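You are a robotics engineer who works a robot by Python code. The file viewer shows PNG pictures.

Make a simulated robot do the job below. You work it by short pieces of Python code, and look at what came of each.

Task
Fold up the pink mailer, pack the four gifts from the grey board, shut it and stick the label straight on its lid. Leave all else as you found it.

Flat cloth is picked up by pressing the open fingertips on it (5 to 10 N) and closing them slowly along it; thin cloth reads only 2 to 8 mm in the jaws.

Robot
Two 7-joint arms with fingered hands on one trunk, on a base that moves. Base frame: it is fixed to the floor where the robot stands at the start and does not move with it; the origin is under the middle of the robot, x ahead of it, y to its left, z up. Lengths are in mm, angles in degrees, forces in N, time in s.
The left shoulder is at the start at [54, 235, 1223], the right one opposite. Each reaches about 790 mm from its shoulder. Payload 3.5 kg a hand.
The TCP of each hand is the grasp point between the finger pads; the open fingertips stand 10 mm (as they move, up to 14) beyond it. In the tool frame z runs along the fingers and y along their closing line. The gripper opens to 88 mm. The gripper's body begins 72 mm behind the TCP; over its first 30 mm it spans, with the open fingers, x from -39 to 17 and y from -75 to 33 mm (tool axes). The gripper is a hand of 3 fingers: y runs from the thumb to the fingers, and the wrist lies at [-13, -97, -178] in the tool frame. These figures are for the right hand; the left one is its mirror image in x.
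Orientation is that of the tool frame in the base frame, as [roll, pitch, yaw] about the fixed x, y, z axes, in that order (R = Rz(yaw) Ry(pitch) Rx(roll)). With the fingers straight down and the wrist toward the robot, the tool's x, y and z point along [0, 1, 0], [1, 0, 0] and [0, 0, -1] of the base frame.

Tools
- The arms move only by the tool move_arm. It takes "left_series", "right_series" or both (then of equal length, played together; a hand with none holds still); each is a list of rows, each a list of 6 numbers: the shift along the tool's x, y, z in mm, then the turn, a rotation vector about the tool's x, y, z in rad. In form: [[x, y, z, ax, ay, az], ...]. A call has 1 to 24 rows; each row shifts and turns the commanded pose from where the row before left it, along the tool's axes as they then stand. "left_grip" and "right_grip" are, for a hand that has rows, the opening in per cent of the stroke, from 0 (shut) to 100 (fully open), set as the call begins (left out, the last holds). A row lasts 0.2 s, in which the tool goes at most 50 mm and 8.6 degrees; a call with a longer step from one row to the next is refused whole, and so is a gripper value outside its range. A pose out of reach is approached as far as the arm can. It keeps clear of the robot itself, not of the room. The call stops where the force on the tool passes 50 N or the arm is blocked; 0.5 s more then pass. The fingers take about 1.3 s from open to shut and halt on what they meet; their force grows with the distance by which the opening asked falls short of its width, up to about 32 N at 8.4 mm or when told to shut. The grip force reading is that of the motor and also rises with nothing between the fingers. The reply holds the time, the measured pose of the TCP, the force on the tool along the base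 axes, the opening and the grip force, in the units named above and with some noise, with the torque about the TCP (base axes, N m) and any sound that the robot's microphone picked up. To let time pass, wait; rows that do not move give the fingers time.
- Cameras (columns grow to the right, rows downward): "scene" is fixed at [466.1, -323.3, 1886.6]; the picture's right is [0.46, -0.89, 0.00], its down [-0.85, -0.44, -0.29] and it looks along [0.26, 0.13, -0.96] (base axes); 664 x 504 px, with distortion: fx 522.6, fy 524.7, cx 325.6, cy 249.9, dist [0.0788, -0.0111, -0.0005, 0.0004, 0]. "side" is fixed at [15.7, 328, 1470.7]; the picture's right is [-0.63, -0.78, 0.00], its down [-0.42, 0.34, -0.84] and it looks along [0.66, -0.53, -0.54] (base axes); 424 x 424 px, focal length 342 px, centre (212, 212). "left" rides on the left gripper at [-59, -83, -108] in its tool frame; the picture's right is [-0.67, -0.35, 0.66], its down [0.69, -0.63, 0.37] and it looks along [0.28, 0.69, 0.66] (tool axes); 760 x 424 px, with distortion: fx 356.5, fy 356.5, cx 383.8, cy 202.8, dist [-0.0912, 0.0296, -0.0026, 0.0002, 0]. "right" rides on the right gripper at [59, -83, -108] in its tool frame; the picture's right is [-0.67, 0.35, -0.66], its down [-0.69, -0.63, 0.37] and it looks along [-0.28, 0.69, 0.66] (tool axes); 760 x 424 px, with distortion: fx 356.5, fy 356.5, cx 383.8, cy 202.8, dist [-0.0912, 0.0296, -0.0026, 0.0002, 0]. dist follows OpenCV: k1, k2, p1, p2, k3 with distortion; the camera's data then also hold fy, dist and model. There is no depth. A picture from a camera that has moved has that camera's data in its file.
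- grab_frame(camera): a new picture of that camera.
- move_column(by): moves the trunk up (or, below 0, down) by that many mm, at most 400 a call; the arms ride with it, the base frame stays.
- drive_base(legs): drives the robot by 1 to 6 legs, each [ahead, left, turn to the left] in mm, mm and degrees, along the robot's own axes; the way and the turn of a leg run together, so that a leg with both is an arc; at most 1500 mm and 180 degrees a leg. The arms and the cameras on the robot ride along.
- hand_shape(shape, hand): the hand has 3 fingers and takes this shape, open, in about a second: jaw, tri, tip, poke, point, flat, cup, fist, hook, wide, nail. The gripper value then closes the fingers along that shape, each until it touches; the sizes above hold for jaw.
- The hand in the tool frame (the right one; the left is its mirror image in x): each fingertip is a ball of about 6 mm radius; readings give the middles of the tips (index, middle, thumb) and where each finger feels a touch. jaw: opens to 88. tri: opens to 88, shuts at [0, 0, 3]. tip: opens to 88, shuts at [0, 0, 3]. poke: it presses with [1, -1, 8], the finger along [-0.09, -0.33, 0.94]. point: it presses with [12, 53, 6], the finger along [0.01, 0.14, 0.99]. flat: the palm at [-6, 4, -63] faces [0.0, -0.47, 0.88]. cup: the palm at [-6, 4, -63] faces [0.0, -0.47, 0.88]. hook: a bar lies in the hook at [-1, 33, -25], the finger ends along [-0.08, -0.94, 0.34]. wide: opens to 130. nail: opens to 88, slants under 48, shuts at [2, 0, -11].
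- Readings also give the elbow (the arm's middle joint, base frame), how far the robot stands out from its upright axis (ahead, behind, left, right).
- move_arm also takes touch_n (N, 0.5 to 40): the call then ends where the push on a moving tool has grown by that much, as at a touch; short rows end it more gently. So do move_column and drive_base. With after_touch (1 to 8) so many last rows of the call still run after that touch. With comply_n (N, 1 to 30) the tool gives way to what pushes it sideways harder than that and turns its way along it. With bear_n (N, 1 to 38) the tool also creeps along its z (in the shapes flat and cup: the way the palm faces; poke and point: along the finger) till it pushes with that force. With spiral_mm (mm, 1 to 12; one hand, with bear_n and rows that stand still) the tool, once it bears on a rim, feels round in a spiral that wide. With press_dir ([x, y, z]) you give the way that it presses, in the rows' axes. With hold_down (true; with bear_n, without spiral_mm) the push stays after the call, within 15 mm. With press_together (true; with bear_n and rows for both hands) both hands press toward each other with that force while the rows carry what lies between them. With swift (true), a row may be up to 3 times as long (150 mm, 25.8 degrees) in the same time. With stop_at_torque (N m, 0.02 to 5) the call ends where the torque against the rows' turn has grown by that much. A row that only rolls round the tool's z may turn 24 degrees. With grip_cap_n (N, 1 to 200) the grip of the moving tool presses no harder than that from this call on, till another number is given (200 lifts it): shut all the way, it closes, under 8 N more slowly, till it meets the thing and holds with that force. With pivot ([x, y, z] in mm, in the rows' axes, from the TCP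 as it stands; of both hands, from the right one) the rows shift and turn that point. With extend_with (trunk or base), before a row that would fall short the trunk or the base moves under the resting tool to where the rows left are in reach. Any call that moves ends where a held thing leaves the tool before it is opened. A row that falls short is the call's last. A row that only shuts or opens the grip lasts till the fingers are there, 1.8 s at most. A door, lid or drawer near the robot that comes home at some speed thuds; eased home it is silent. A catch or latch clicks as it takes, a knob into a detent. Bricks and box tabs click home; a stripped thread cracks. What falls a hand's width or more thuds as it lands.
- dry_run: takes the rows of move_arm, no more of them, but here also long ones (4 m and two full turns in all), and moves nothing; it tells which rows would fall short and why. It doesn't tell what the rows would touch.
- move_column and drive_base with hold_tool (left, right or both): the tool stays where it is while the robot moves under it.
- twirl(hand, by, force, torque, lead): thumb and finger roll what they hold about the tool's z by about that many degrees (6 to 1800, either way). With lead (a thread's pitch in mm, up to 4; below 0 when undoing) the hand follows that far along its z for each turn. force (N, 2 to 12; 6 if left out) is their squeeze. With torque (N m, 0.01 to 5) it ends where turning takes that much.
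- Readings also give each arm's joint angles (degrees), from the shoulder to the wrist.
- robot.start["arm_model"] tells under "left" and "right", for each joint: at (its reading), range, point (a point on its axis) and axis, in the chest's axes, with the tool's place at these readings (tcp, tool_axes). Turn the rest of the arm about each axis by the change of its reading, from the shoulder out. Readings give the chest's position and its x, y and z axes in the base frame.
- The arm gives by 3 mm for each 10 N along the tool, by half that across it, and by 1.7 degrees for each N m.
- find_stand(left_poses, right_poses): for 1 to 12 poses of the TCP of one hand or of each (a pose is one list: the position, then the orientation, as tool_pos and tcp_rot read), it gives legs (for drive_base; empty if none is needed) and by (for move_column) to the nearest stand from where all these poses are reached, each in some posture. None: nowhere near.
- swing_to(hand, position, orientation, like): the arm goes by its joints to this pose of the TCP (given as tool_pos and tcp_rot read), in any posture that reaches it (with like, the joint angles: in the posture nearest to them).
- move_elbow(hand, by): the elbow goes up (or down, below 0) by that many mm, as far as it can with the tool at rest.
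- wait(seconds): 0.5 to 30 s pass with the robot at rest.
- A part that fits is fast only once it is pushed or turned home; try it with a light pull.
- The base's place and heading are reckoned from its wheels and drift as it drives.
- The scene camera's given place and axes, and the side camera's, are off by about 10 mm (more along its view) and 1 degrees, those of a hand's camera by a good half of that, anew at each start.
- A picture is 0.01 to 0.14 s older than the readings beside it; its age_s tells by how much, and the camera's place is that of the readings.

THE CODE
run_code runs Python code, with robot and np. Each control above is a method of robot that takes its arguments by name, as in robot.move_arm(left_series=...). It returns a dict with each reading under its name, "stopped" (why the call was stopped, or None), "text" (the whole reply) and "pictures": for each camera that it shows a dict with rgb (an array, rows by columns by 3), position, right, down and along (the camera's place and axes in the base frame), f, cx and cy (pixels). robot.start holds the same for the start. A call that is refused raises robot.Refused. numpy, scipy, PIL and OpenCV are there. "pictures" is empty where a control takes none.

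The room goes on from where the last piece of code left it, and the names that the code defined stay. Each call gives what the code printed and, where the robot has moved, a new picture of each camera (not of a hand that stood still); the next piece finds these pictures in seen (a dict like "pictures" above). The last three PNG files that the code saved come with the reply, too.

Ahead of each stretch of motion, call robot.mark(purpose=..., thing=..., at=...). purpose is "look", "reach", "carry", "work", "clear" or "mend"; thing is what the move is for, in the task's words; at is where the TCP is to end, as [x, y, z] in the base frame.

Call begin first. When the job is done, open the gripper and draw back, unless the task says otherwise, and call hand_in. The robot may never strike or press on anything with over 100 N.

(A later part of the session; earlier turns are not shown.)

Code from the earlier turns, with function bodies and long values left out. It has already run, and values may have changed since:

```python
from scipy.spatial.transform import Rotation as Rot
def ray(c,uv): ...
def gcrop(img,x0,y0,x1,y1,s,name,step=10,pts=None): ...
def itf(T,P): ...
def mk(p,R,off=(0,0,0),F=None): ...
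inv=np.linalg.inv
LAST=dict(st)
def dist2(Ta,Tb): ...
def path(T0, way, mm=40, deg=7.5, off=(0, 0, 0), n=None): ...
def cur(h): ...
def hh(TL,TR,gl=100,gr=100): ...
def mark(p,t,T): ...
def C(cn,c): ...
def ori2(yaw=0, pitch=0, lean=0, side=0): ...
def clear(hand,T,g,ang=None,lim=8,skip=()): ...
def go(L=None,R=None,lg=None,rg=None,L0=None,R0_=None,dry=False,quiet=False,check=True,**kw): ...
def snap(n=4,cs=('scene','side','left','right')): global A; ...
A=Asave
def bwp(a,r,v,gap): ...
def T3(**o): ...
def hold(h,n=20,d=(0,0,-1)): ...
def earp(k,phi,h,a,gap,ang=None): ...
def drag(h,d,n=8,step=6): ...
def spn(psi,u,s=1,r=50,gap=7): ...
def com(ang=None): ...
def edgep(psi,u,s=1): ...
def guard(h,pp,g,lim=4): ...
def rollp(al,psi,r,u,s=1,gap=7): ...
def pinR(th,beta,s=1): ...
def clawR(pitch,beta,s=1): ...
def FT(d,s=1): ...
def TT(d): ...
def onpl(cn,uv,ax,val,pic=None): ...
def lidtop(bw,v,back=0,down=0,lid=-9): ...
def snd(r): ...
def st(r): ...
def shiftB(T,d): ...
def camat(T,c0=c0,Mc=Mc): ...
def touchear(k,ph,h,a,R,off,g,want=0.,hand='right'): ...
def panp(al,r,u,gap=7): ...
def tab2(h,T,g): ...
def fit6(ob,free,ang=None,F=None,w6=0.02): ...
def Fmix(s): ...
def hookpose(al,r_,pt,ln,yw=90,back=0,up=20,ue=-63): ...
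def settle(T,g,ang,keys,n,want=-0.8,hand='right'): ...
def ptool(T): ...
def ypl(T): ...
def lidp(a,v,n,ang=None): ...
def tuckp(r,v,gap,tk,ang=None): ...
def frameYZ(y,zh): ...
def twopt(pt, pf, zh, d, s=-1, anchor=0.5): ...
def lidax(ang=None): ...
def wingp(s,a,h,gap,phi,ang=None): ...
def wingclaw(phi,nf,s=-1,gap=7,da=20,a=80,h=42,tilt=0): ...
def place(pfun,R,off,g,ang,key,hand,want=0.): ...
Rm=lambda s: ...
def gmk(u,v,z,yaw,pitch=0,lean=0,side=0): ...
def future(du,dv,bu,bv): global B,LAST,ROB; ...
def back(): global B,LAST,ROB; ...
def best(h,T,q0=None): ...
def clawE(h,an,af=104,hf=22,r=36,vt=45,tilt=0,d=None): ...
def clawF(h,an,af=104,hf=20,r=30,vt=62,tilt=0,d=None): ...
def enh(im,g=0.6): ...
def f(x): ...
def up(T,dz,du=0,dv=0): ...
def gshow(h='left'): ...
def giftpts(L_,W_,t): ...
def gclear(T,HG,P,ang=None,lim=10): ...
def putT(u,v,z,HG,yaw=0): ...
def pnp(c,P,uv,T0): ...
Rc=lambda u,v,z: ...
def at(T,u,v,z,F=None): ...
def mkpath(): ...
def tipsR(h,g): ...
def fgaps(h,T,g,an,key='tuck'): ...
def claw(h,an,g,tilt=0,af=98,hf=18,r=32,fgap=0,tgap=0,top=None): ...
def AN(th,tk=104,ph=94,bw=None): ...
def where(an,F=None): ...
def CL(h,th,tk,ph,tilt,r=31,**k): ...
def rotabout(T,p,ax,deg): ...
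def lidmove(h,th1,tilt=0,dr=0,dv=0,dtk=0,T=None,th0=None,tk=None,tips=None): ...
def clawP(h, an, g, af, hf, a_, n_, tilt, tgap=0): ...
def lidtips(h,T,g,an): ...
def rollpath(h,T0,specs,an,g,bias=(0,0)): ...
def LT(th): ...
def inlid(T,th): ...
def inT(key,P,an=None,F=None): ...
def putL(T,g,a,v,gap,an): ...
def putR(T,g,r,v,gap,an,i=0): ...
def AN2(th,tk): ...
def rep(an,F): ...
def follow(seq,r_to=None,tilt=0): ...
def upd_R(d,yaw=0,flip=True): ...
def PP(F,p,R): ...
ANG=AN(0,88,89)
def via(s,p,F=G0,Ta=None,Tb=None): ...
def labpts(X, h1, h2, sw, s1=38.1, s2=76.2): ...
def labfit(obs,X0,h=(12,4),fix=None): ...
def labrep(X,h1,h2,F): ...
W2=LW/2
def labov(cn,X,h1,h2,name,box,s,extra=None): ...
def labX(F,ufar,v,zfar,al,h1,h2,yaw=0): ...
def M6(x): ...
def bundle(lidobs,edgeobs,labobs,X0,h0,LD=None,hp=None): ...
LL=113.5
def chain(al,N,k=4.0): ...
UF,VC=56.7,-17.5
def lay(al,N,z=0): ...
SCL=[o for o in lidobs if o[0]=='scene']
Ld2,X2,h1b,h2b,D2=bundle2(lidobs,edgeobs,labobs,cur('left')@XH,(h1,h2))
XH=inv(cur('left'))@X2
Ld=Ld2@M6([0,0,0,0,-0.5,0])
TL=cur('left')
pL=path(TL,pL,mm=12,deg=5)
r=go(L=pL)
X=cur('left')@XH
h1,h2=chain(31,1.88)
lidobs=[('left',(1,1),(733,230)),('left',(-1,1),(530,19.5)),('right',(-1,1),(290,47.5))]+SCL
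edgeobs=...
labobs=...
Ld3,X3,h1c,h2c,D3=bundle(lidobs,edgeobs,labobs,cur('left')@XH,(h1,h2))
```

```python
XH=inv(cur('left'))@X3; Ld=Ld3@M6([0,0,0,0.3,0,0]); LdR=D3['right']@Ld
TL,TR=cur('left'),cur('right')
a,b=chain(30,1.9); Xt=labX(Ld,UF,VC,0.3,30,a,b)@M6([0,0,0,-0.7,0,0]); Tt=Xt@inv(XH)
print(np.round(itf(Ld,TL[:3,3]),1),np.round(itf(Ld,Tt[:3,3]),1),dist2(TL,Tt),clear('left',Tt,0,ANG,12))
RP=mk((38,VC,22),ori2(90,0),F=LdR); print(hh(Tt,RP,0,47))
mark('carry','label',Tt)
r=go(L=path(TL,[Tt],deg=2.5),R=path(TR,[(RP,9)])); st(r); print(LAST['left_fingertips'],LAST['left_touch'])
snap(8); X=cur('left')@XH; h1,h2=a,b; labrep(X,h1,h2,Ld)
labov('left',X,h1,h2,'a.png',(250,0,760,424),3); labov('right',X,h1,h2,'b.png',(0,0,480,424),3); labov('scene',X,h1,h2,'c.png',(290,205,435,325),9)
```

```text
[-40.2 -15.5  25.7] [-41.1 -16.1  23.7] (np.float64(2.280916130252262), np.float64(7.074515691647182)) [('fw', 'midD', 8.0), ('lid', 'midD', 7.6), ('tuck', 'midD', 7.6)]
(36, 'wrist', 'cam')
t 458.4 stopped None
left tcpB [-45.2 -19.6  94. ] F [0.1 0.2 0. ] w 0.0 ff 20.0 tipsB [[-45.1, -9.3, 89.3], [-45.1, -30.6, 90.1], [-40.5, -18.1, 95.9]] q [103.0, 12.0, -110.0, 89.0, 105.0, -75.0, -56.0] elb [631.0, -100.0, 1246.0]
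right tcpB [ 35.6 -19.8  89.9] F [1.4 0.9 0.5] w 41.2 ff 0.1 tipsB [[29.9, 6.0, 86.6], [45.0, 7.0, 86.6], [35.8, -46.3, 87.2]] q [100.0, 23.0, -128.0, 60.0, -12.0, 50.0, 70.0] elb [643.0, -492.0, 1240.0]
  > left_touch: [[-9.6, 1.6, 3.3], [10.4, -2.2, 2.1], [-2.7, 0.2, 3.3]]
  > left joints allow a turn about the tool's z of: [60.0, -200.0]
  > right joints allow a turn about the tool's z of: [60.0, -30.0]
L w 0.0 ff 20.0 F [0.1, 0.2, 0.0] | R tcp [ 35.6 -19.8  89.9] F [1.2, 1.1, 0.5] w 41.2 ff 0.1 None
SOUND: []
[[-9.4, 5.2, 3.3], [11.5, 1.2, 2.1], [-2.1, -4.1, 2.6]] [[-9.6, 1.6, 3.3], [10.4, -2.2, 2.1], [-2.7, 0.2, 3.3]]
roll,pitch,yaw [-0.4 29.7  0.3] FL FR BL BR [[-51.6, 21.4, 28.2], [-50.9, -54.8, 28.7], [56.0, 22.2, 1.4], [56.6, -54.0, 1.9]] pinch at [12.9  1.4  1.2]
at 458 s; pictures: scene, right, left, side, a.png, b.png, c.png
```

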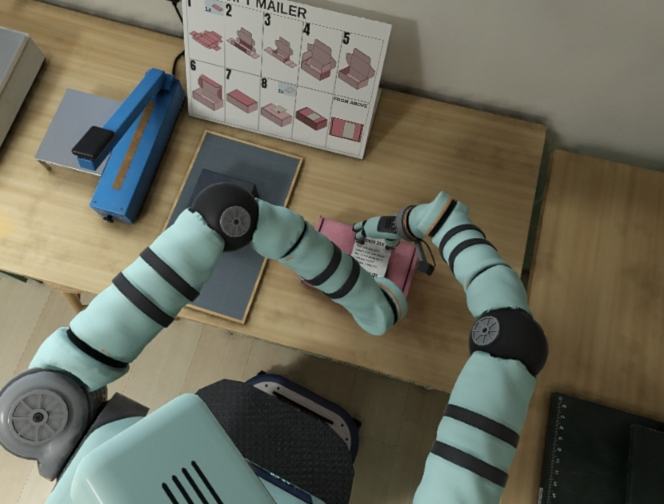

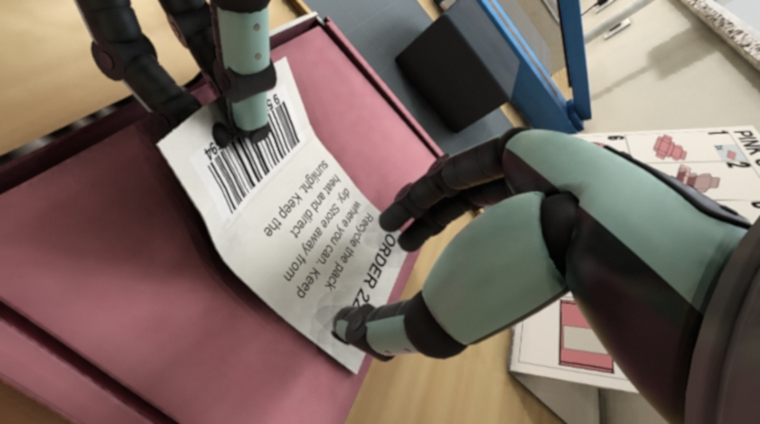

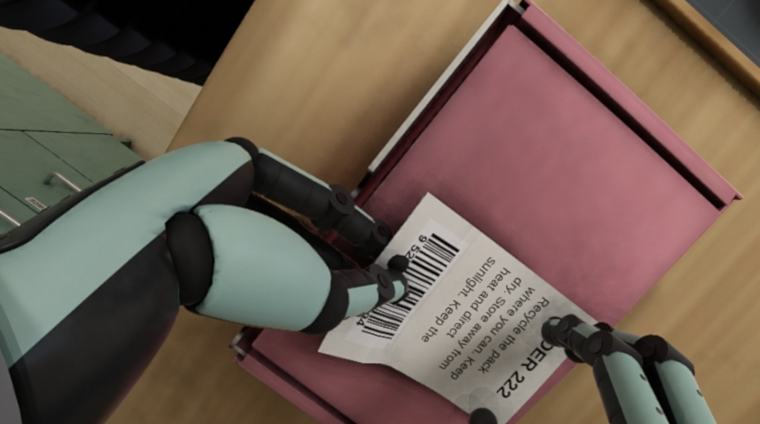

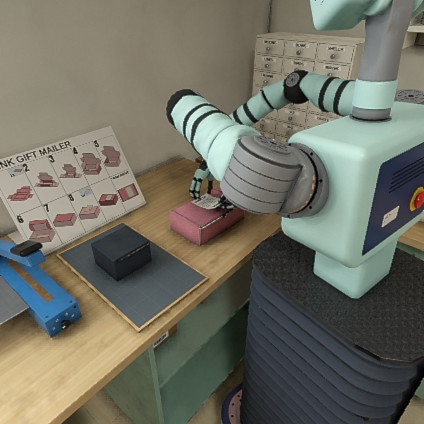

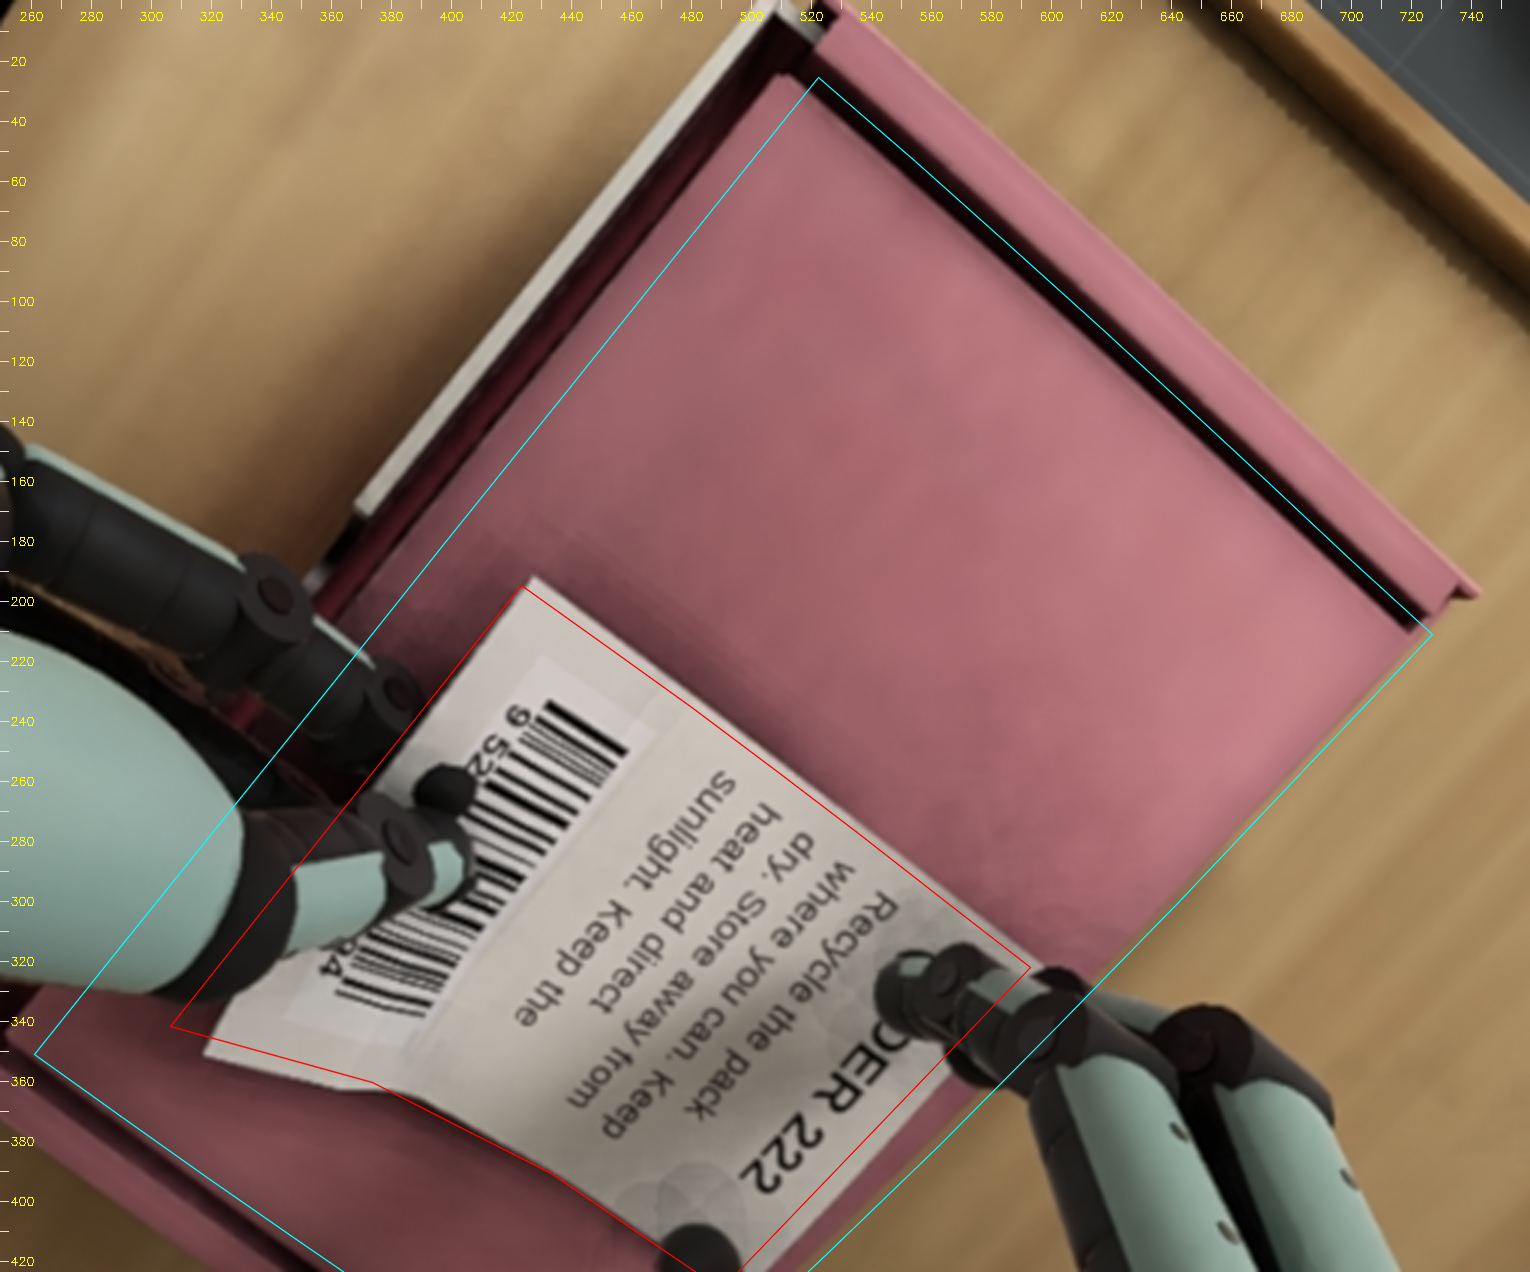

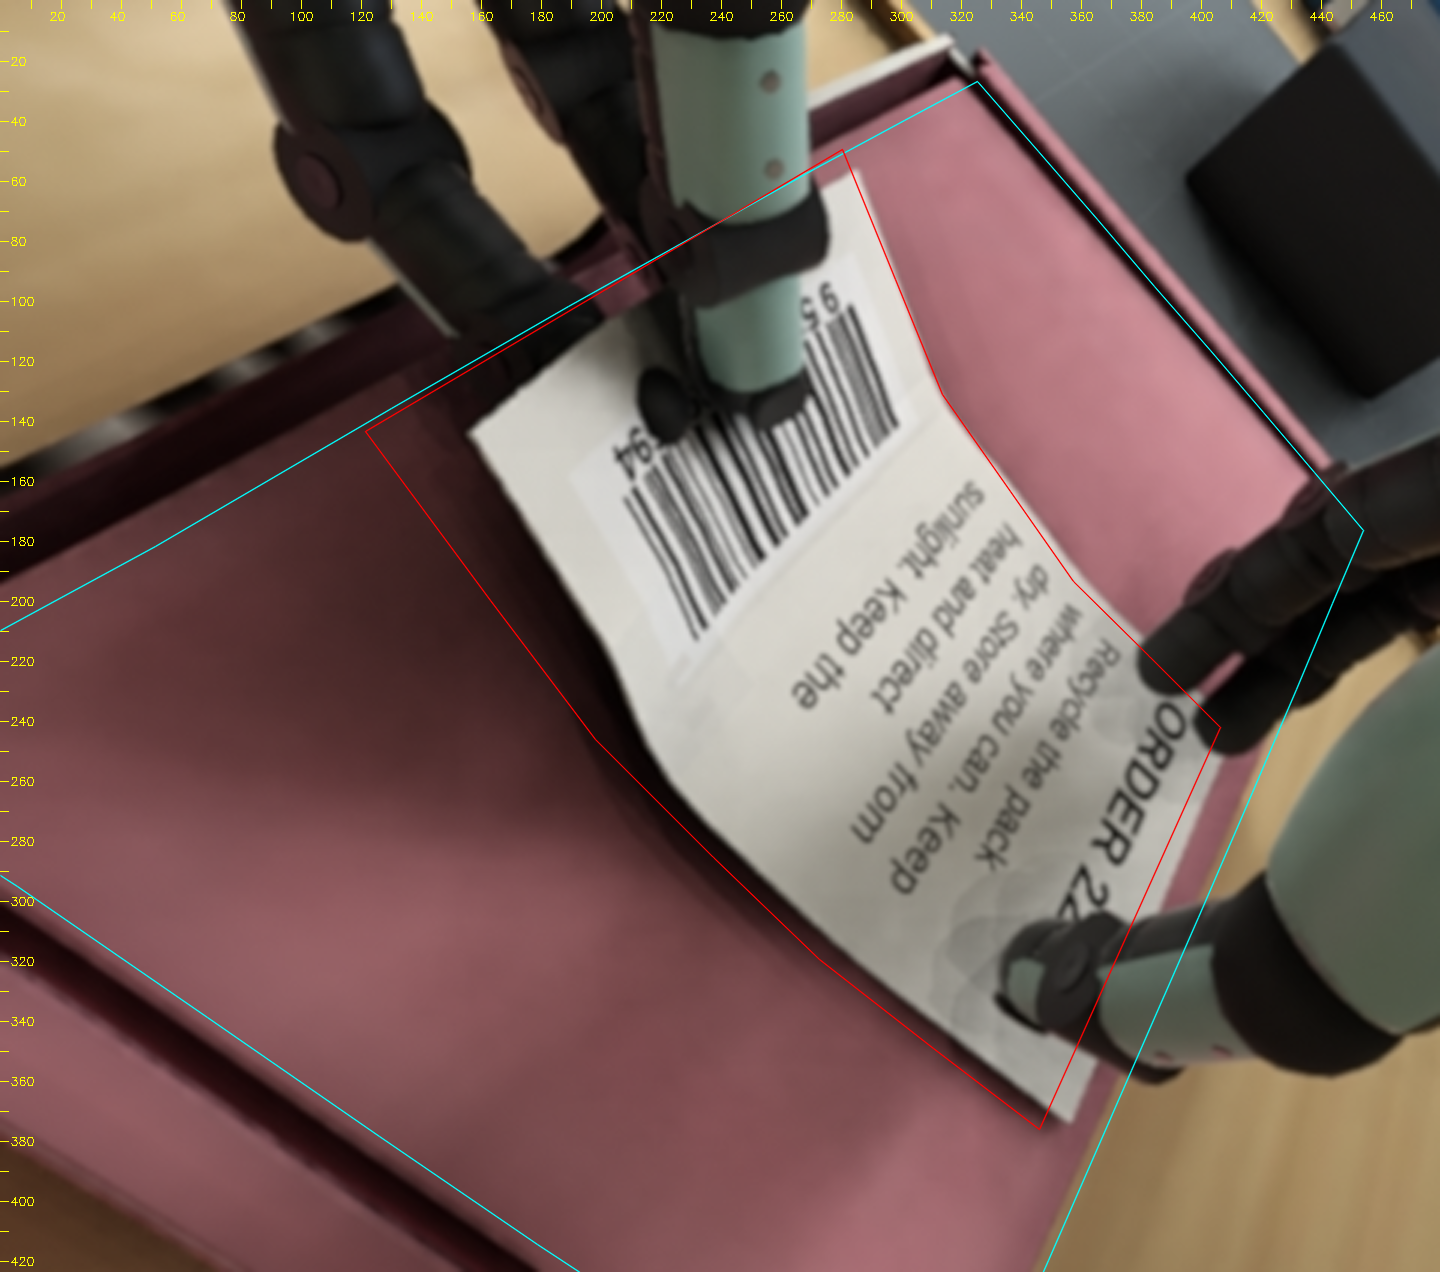

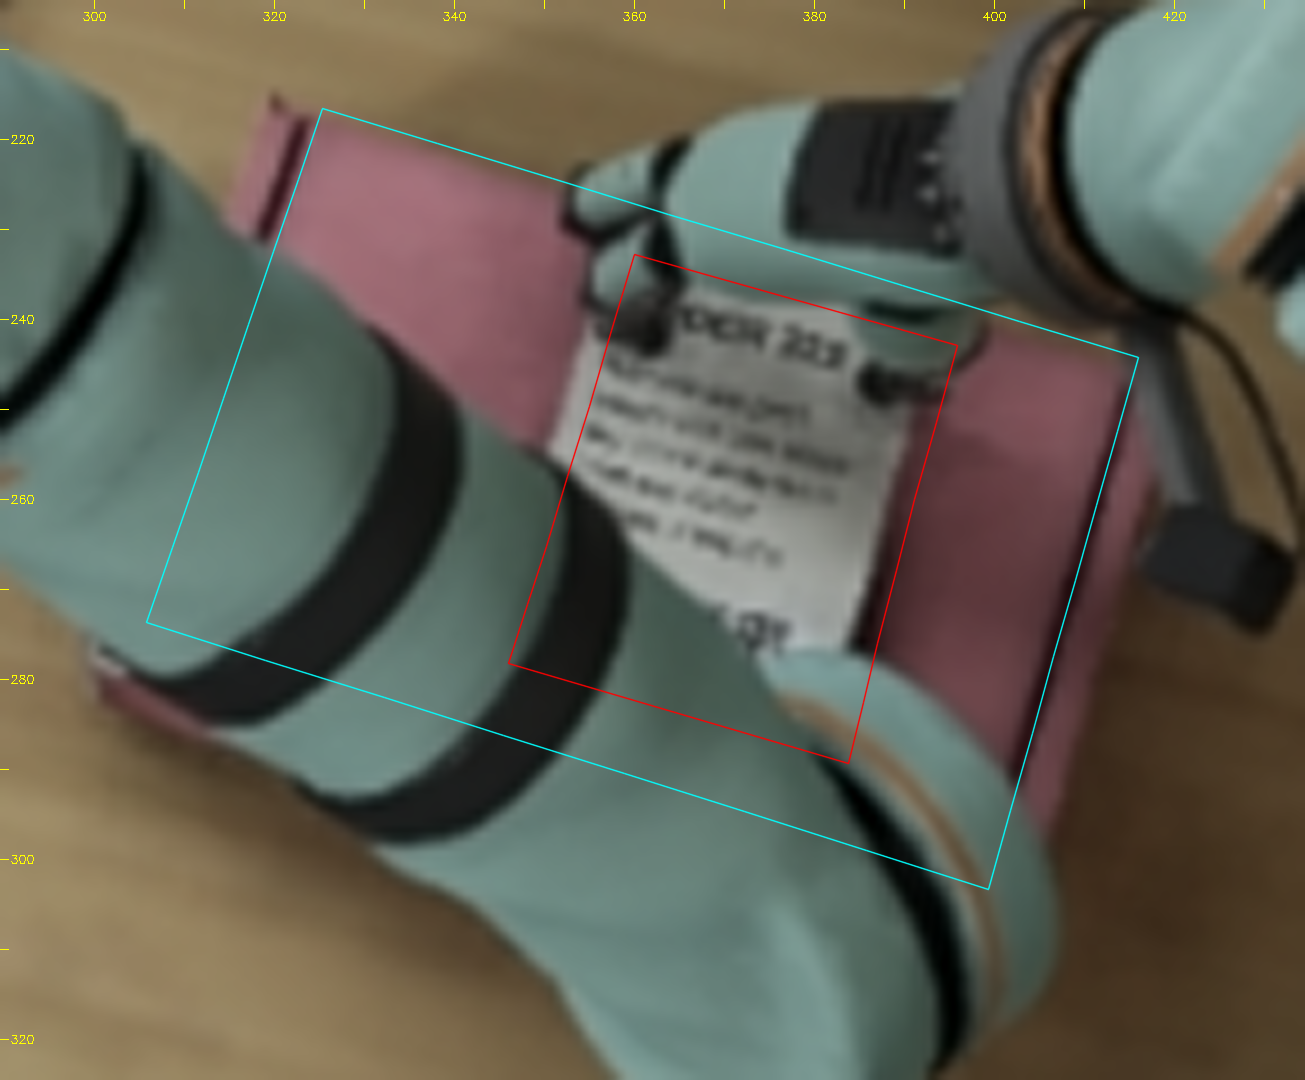

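```python
gcrop(A['right']['rgb'],140,100,430,400,4,'a.png',10)
gcrop(A['left']['rgb'],290,170,640,424,4,'b.png',10)
lidobs=[('left',(1,1),(720.5,212)),('left',(-1,1),(510,21)),('right',(-1,1),(319,24.5)),('left',(-1,-1),(251,345))]+SCL
edgeobs=[('right',(-1,1),(-1,-1),(0,194)),('right',(-1,-1),(1,-1),(0,297)),('right',(-1,-1),(1,-1),(181,423)),('right',(1,1),(1,-1),(345,423)),('right',(1,1),(1,-1),(417,252)),('right',(-1,1),(1,1),(434,162)),('left',(-1,1),(-1,-1),(362,205)),('left',(-1,-1),(1,-1),(357,423)),('left',(1,1),(1,-1),(515,423))]
labobs=[('left',(0,W2),(427,191.3)),('left',(0,-W2),(317,351)),('right',(0,-W2),(155,143.5)),('right',(0,W2),(285,55.5)),('right',(38.1,W2),(314,131)),('right',(LL,-W2),(356.7,373.5))]
Ld4,X4,h1d,h2d,D4=bundle(lidobs,edgeobs,labobs,cur('left')@XH,(h1,h2)); labrep(X4,h1d,h2d,Ld4)
def onlid(cn,uv,Ld,D,z=0.4):
    c=C(cn,A[cn]); F_=D[cn]@Ld; d=ray(c,np.array(uv,float))@F_[:3,:3]; o=itf(F_,c['position']); return o+d*((z-o[2])/d[:,2])[:,None]
print('L left edge',np.round(onlid('left',[(480,230),(540,277),(594,320.5)],Ld4,D4),1).tolist())
print('L far edge',np.round(onlid('left',[(566,357),(505,423)],Ld4,D4),1).tolist())
print('L right edge',np.round(onlid('left',[(387,365),(430,388),(468,411)],Ld4,D4),1).tolist())
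print('R right edge',np.round(onlid('right',[(225,262),(283,319),(356.7,373.5)],Ld4,D4),1).tolist())
print('R far edge',np.round(onlid('right',[(386,303),(406,254)],Ld4,D4),1).tolist())
print('R left edge',np.round(onlid('right',[(314,131),(357,191),(379,210)],Ld4,D4),1).tolist())
```

```text
lid [-0.9 -1.6 -0.3 -0.2 -0.3 -0.2] half 65.8 97.3 hinges [-15.9  -5.5] cams [ 0.6 -0.5 -1.  -0.5  0.9  0.1  0.9  2.7 -5.7  0.1  0.6  0.4]
[[-0.0, -0.2], [0.2, 0.3], [-0.4, 0.4], [-0.0, 0.8], [-0.0, 0.2], [-0.5, 0.7], [0.8, -0.8], [-0.1, -0.2], [-0.7, 0.0], [-0.8, 0.0], [1.1, 0.0], [-0.5, 0.0], [1.5, 0.0], [0.7, 0.0], [0.9, 0.0], [1.0, 0.0], [-0.5, 0.0], [0.2, -0.9], [-1.9, 0.5], [-0.0, 0.3], [0.3, 0.5], [0.5, 1.6], [-0.0, -0.5]]
roll,pitch,yaw [-7.7 30.1  0.2] FL FR BL BR [[-51.1, 20.4, 26.1], [-45.7, -55.1, 34.9], [55.5, 24.0, -8.2], [61.0, -51.5, 0.7]] pinch at [11.9 -0.6 -1.9]
L left edge [[-17.2, 20.3, 0.4], [19.8, 21.0, 0.4], [56.1, 21.3, 0.4]]
L far edge [[59.2, -1.3, 0.4], [61.7, -48.4, 0.4]]
L right edge [[-7.0, -60.3, 0.4], [17.9, -56.8, 0.4], [41.8, -54.9, 0.4]]
R right edge [[-8.5, -51.5, 0.4], [21.6, -53.6, 0.4], [61.2, -51.5, 0.4]]
R far edge [[59.9, -15.7, 0.4], [58.6, 16.2, 0.4]]
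R left edge [[-20.5, 29.2, 0.4], [16.1, 22.1, 0.4], [32.0, 24.3, 0.4]]
at 458 s; pictures: a.png, b.png
```

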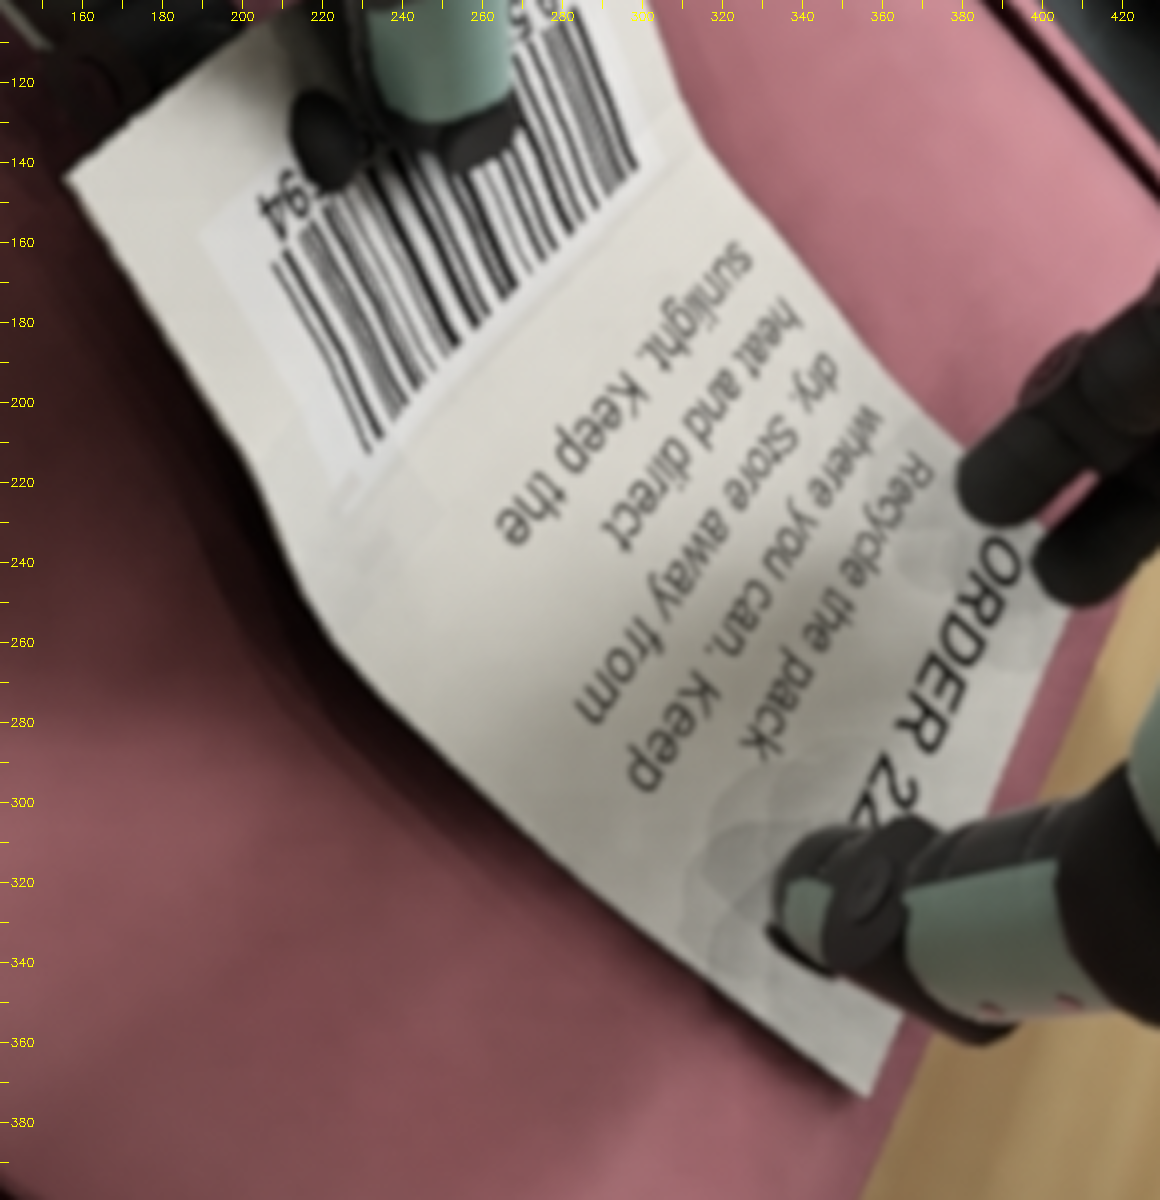

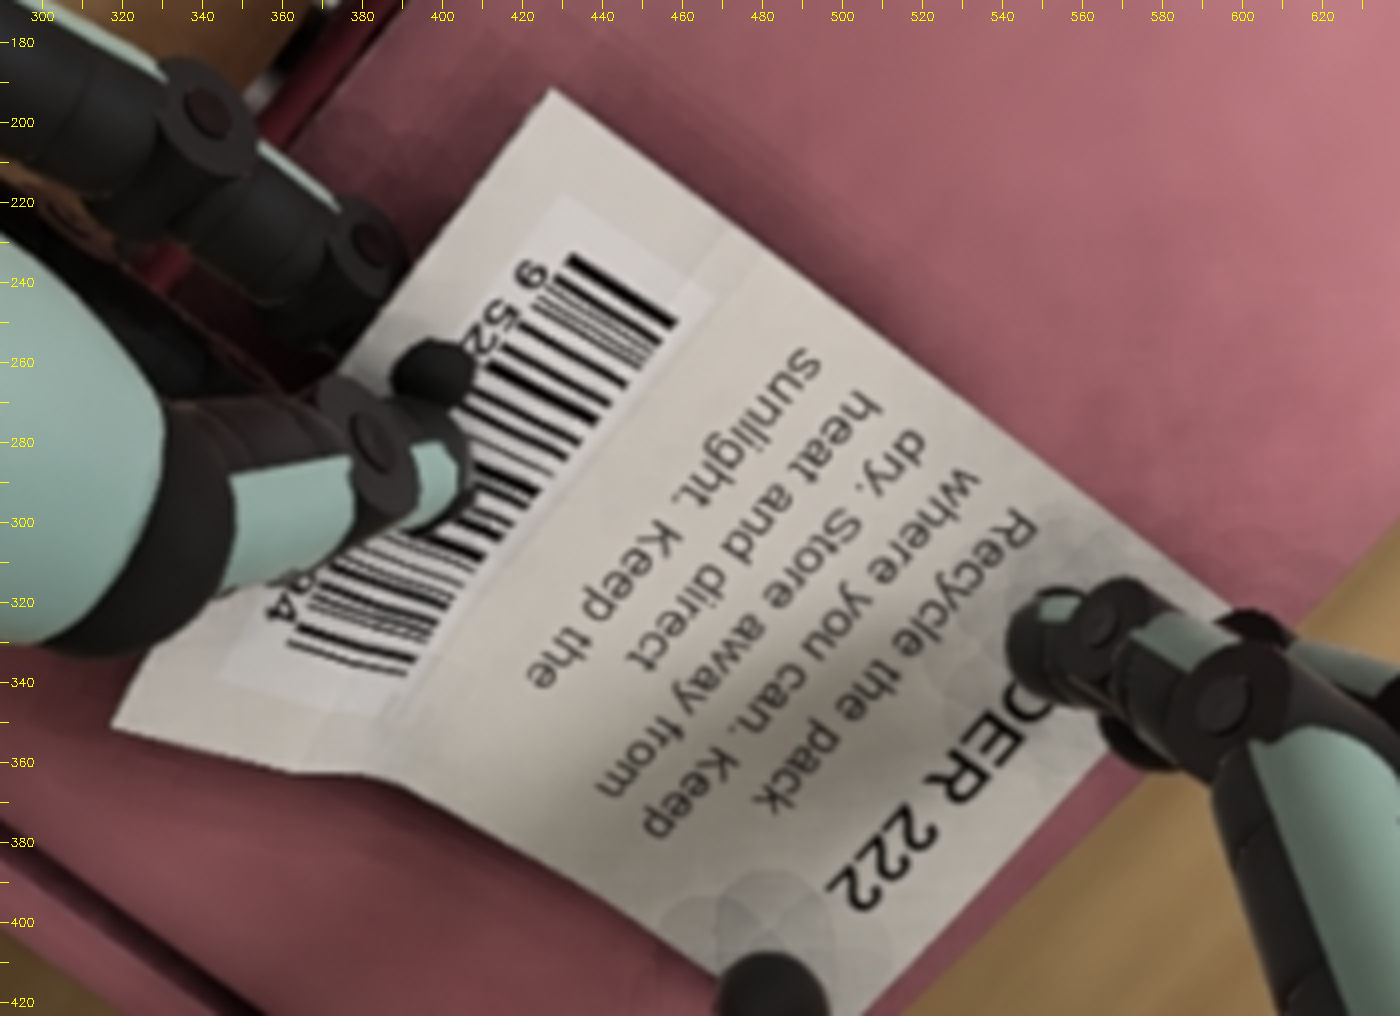

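```python
from scipy.ndimage import map_coordinates, gaussian_filter1d
def edge(cn,p,q,n=8,w=5,ch=(0,1,0),sg=0,Aa=None):
    im=((A if Aa is None else Aa)[cn]['rgb'].astype(float)@np.array(ch,float)); p,q=np.array(p,float),np.array(q,float); d=(q-p)/np.linalg.norm(q-p); nr=np.array([-d[1],d[0]]); o=[]
    ts=np.arange(-w,w+.01,.1)
    for s in np.linspace(0,1,n):
        c=p+(q-p)*s; pr=sum(map_coordinates(im,[(c+k*d)[1]+ts*nr[1],(c+k*d)[0]+ts*nr[0]],order=3,mode='nearest') for k in (-1.5,-.5,.5,1.5))
        g=gaussian_filter1d(pr,5,order=1); g=np.abs(g) if sg==0 else g*sg; o.append(c+nr*ts[np.argmax(g)])
    return np.array(o)
E={}
E['left','lab_left']=edge('left',(522,263),(588,316),ch=(-.5,1,0))
E['left','lab_far']=edge('left',(560,363),(508,419),ch=(-.5,1,0))
E['left','lab_right']=edge('left',(436,392),(465,410),4,ch=(-.5,1,0))
E['right','lab_right']=edge('right',(287,322),(350,369))
E['right','lab_far']=np.r_[edge('right',(404,257),(388,297),5,3,ch=(-.5,1,0)),edge('right',(364,357),(359,369),2,3,ch=(-.5,1,0))]
E['right','lab_left']=edge('right',(362,196),(375,208),3,ch=(-.5,1,0))
E['left','lid_left']=edge('left',(520,31),(712,203),w=4,ch=(1,0,0),sg=1)
E['left','lid_front']=edge('left',(500,33),(372,192),w=4,ch=(1,0,0),sg=-1)
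E['left','lid_back']=np.r_[edge('left',(712,222),(622,315),w=4,ch=(1,-1,0)),edge('left',(566,371),(520,417),3,w=4,ch=(1,-1,0))]
E['left','lid_right']=edge('left',(262,354),(345,414),5,w=4,ch=(1,0,0),sg=-1)
E['right','lid_right']=edge('right',(6,301),(172,417),w=4,ch=(1,0,0),sg=-1)
E['right','lid_back']=np.r_[edge('right',(415,256),(399,297),3,w=4,ch=(1,-1,0)),edge('right',(370,364),(348,417),4,w=4,ch=(1,-1,0))]
E['right','lid_front']=np.r_[edge('right',(5,191),(90,145),4,w=4,ch=(1,0,0),sg=1),edge('right',(275,48),(312,27),3,w=4,ch=(1,0,0),sg=1)]
E['right','lid_left']=edge('right',(325,31),(428,155),w=3,ch=(1,0,0),sg=1)
for cn,nm,box in (('left','a.png',(240,0,760,424)),('right','b.png',(0,0,480,424))):
    gcrop(A[cn]['rgb'],*box,3,nm,10,pts=np.vstack([v for k,v in E.items() if k[0]==cn]))
for (cn,k),v in E.items():
    P=onlid(cn,v,Ld4,D4); along=0 if k.endswith(('left','right')) else 1; c=np.polyfit(P[:,along],P[:,1-along],1)
    print(cn,k,'yaw',round(np.degrees(np.arctan(c[0]))*(1 if along==0 else -1),2),'at',round(np.polyval(c,38 if along==0 else -15),1),'rms',np.std(P[:,1-along]-np.polyval(c,P[:,along])).round(2))
```

```text
left lab_left yaw 1.44 at 21.5 rms 0.01
left lab_far yaw 2.95 at 60.1 rms 0.05
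left lab_right yaw 1.47 at -56.0 rms 0.06
right lab_right yaw 1.99 at -52.9 rms 0.04
right lab_far yaw 2.21 at 59.9 rms 0.07
right lab_left yaw 1.93 at 24.1 rms 0.03
left lid_left yaw 0.16 at 97.0 rms 0.04
left lid_front yaw -0.16 at -65.8 rms 0.06
left lid_back yaw -0.26 at 65.8 rms 0.08
left lid_right yaw -0.93 at -98.4 rms 0.06
right lid_right yaw -0.21 at -98.0 rms 0.03
right lid_back yaw -0.5 at 65.6 rms 0.13
right lid_front yaw 0.02 at -65.4 rms 0.1
right lid_left yaw 1.09 at 98.9 rms 0.28
at 458 s; pictures: a.png, b.png
```

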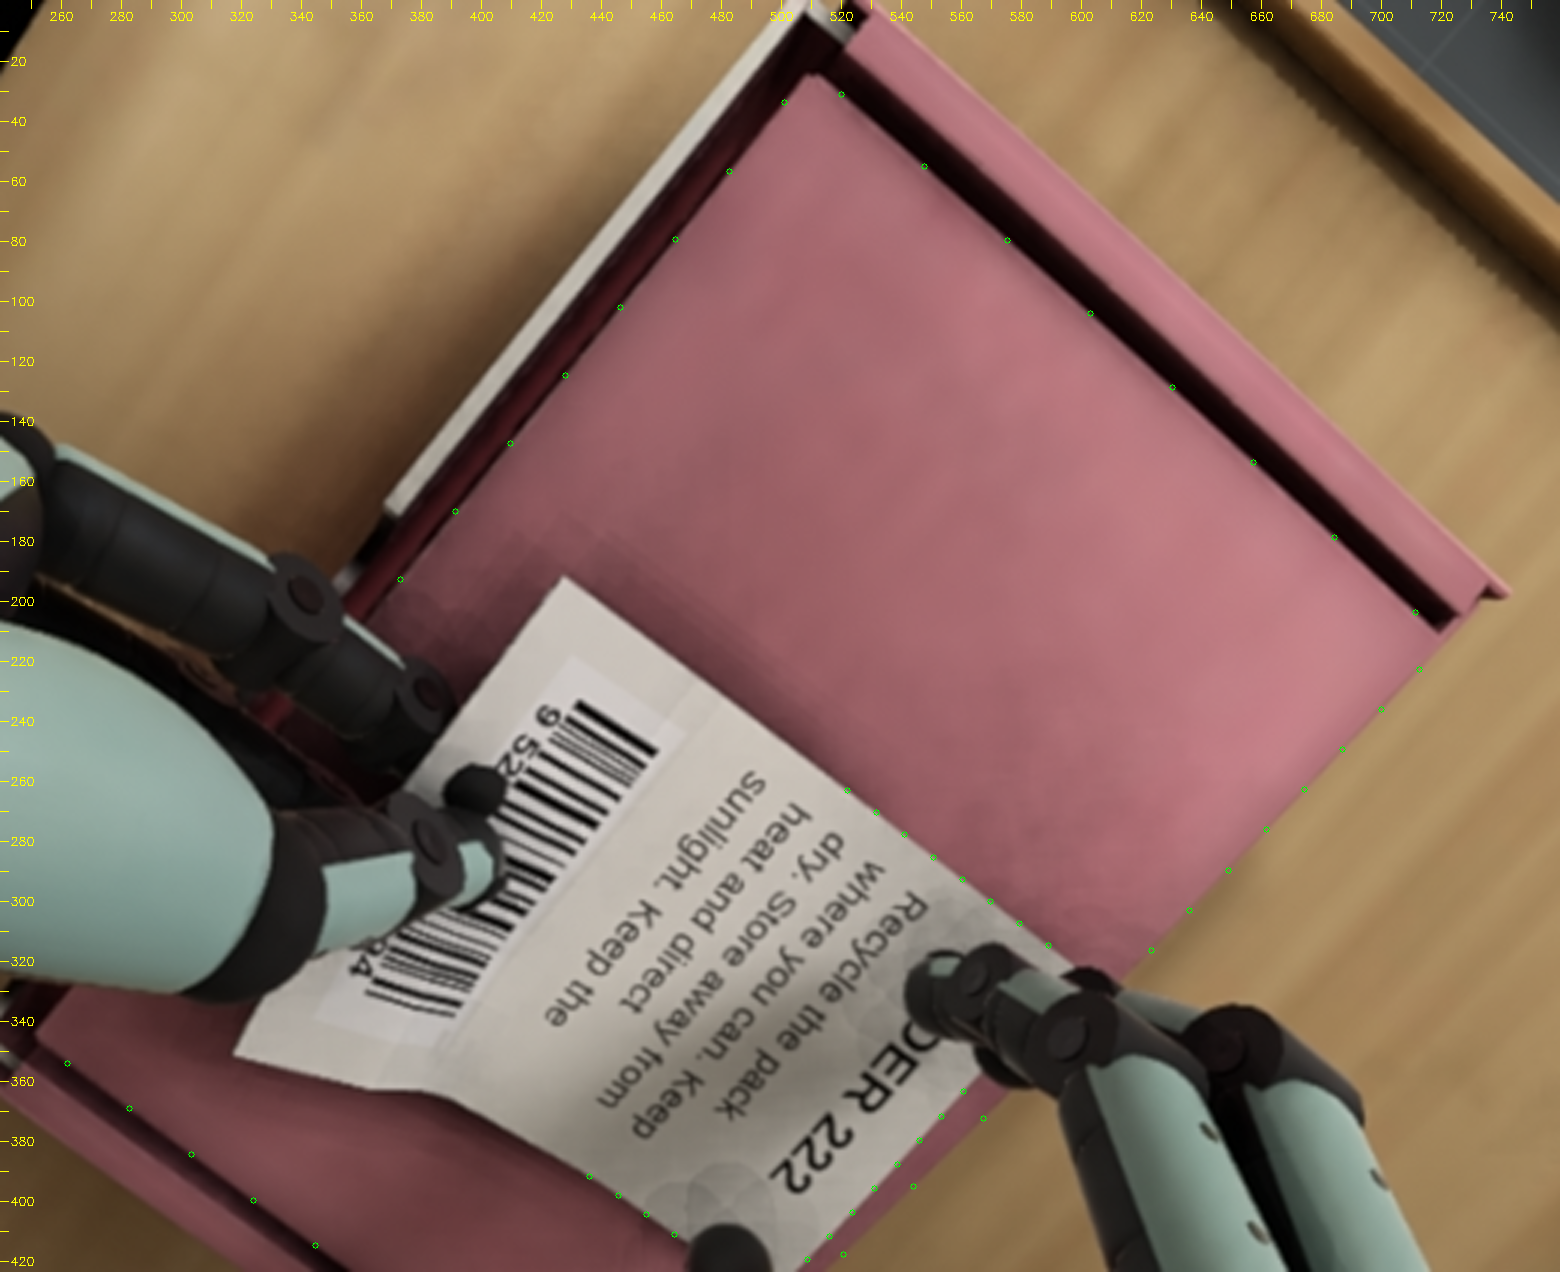

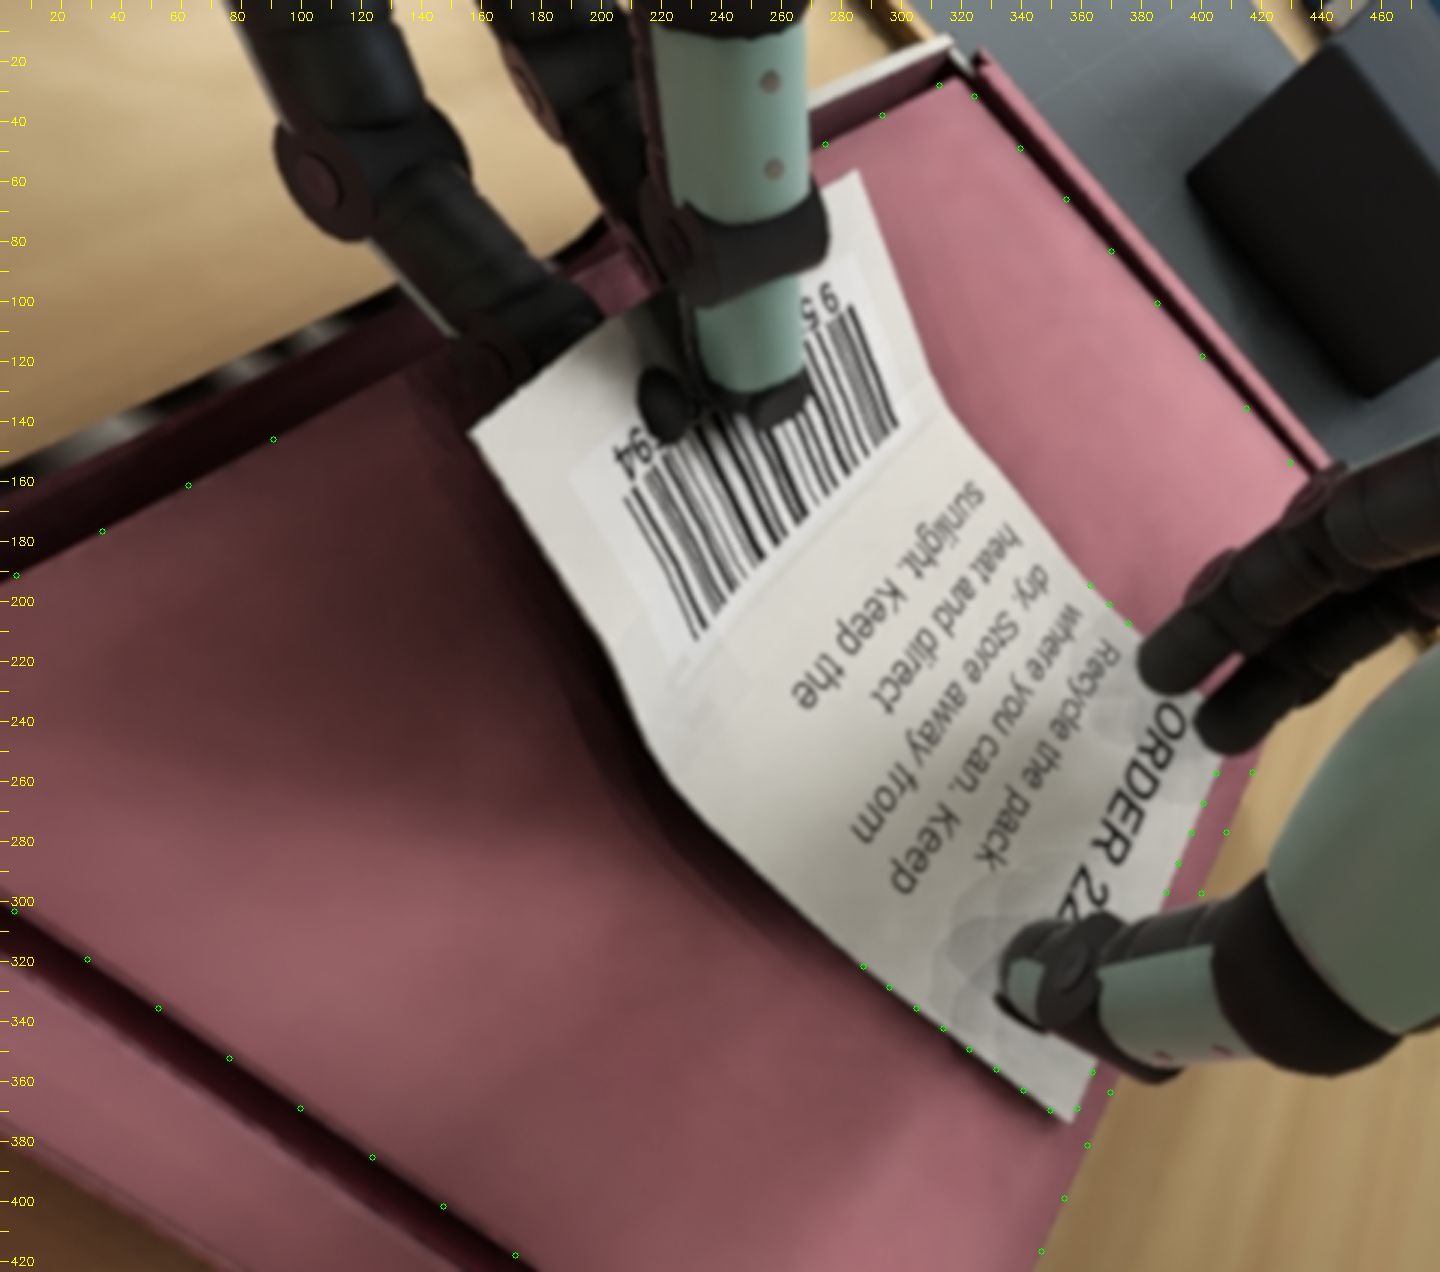

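```python
Ld=Ld4; LdR=D4['right']@Ld
TR=cur('right'); print(np.round(itf(LdR,TR[:3,3]),1))
Tn=mk((39,-16,2),ori2(90,0),F=LdR)
mark('work','label',Tn)
r=go(R=path(TR,[(Tn,3)]),touch_n=8); st(r); print(np.round(itf(LdR,cur('right')[:3,3]),1),LAST['right_fingertips'],LAST.get('right_touch'),LAST['left_fingertips'])
snap(6)
gcrop(A['right']['rgb'],0,0,480,424,3,'a.png',10)
gcrop(A['left']['rgb'],240,0,760,424,3,'b.png',10);
```

```text
[ 37.7 -18.6  21.3]
t 460.2 stopped stopped in row 6 (right hand): the force on the tool changed by as much as was asked; the commanded pose now lies on the row's line, as far along as the tool got
right tcpB [ 35.2 -18.8  81.6] F [-1.  -0.5  3.9] w 41.2 ff 0.1 tipsB [[29.7, 7.0, 78.4], [44.8, 7.6, 78.8], [35.1, -45.3, 78.9]] q [98.0, 22.0, -128.0, 58.0, -12.0, 49.0, 70.0] elb [642.0, -492.0, 1234.0]
  > left_touch: [[-5.7, 1.6, 1.4], [8.5, -1.2, 3.1], [-0.3, 0.0, 2.5]]
  > right_touch: [-, [-11.2, 25.3, 10.0], -]
  > right joints allow a turn about the tool's z of: [60.0, -30.0]
  > stopped in row 6 (right hand): the force on the tool changed by as much as was asked; the commanded pose now lies on the row's line, as far along as the tool got
L w 0.0 ff 19.2 F [0.4, 0.0, 0.1] | R tcp [ 35.2 -18.8  81.6] F [-0.9, -0.6, 3.9] w 41.2 ff 0.1 stopped in row 6 (right hand): the force on the tool changed by as much as was asked; the commanded pose now lies on the row's line, as far along as the tool got
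SOUND: []
[ 37.3 -17.5  13. ] [[5.3, 25.9, 3.1], [-9.8, 26.4, 2.5], [0.2, -26.5, 2.9]] [None, [-11.2, 25.3, 10.0], None] [[-5.1, 4.9, 2.6], [8.4, 2.3, 3.3], [-0.2, -3.2, 2.4]]
at 460 s; pictures: scene, right, side, a.png, b.png
```

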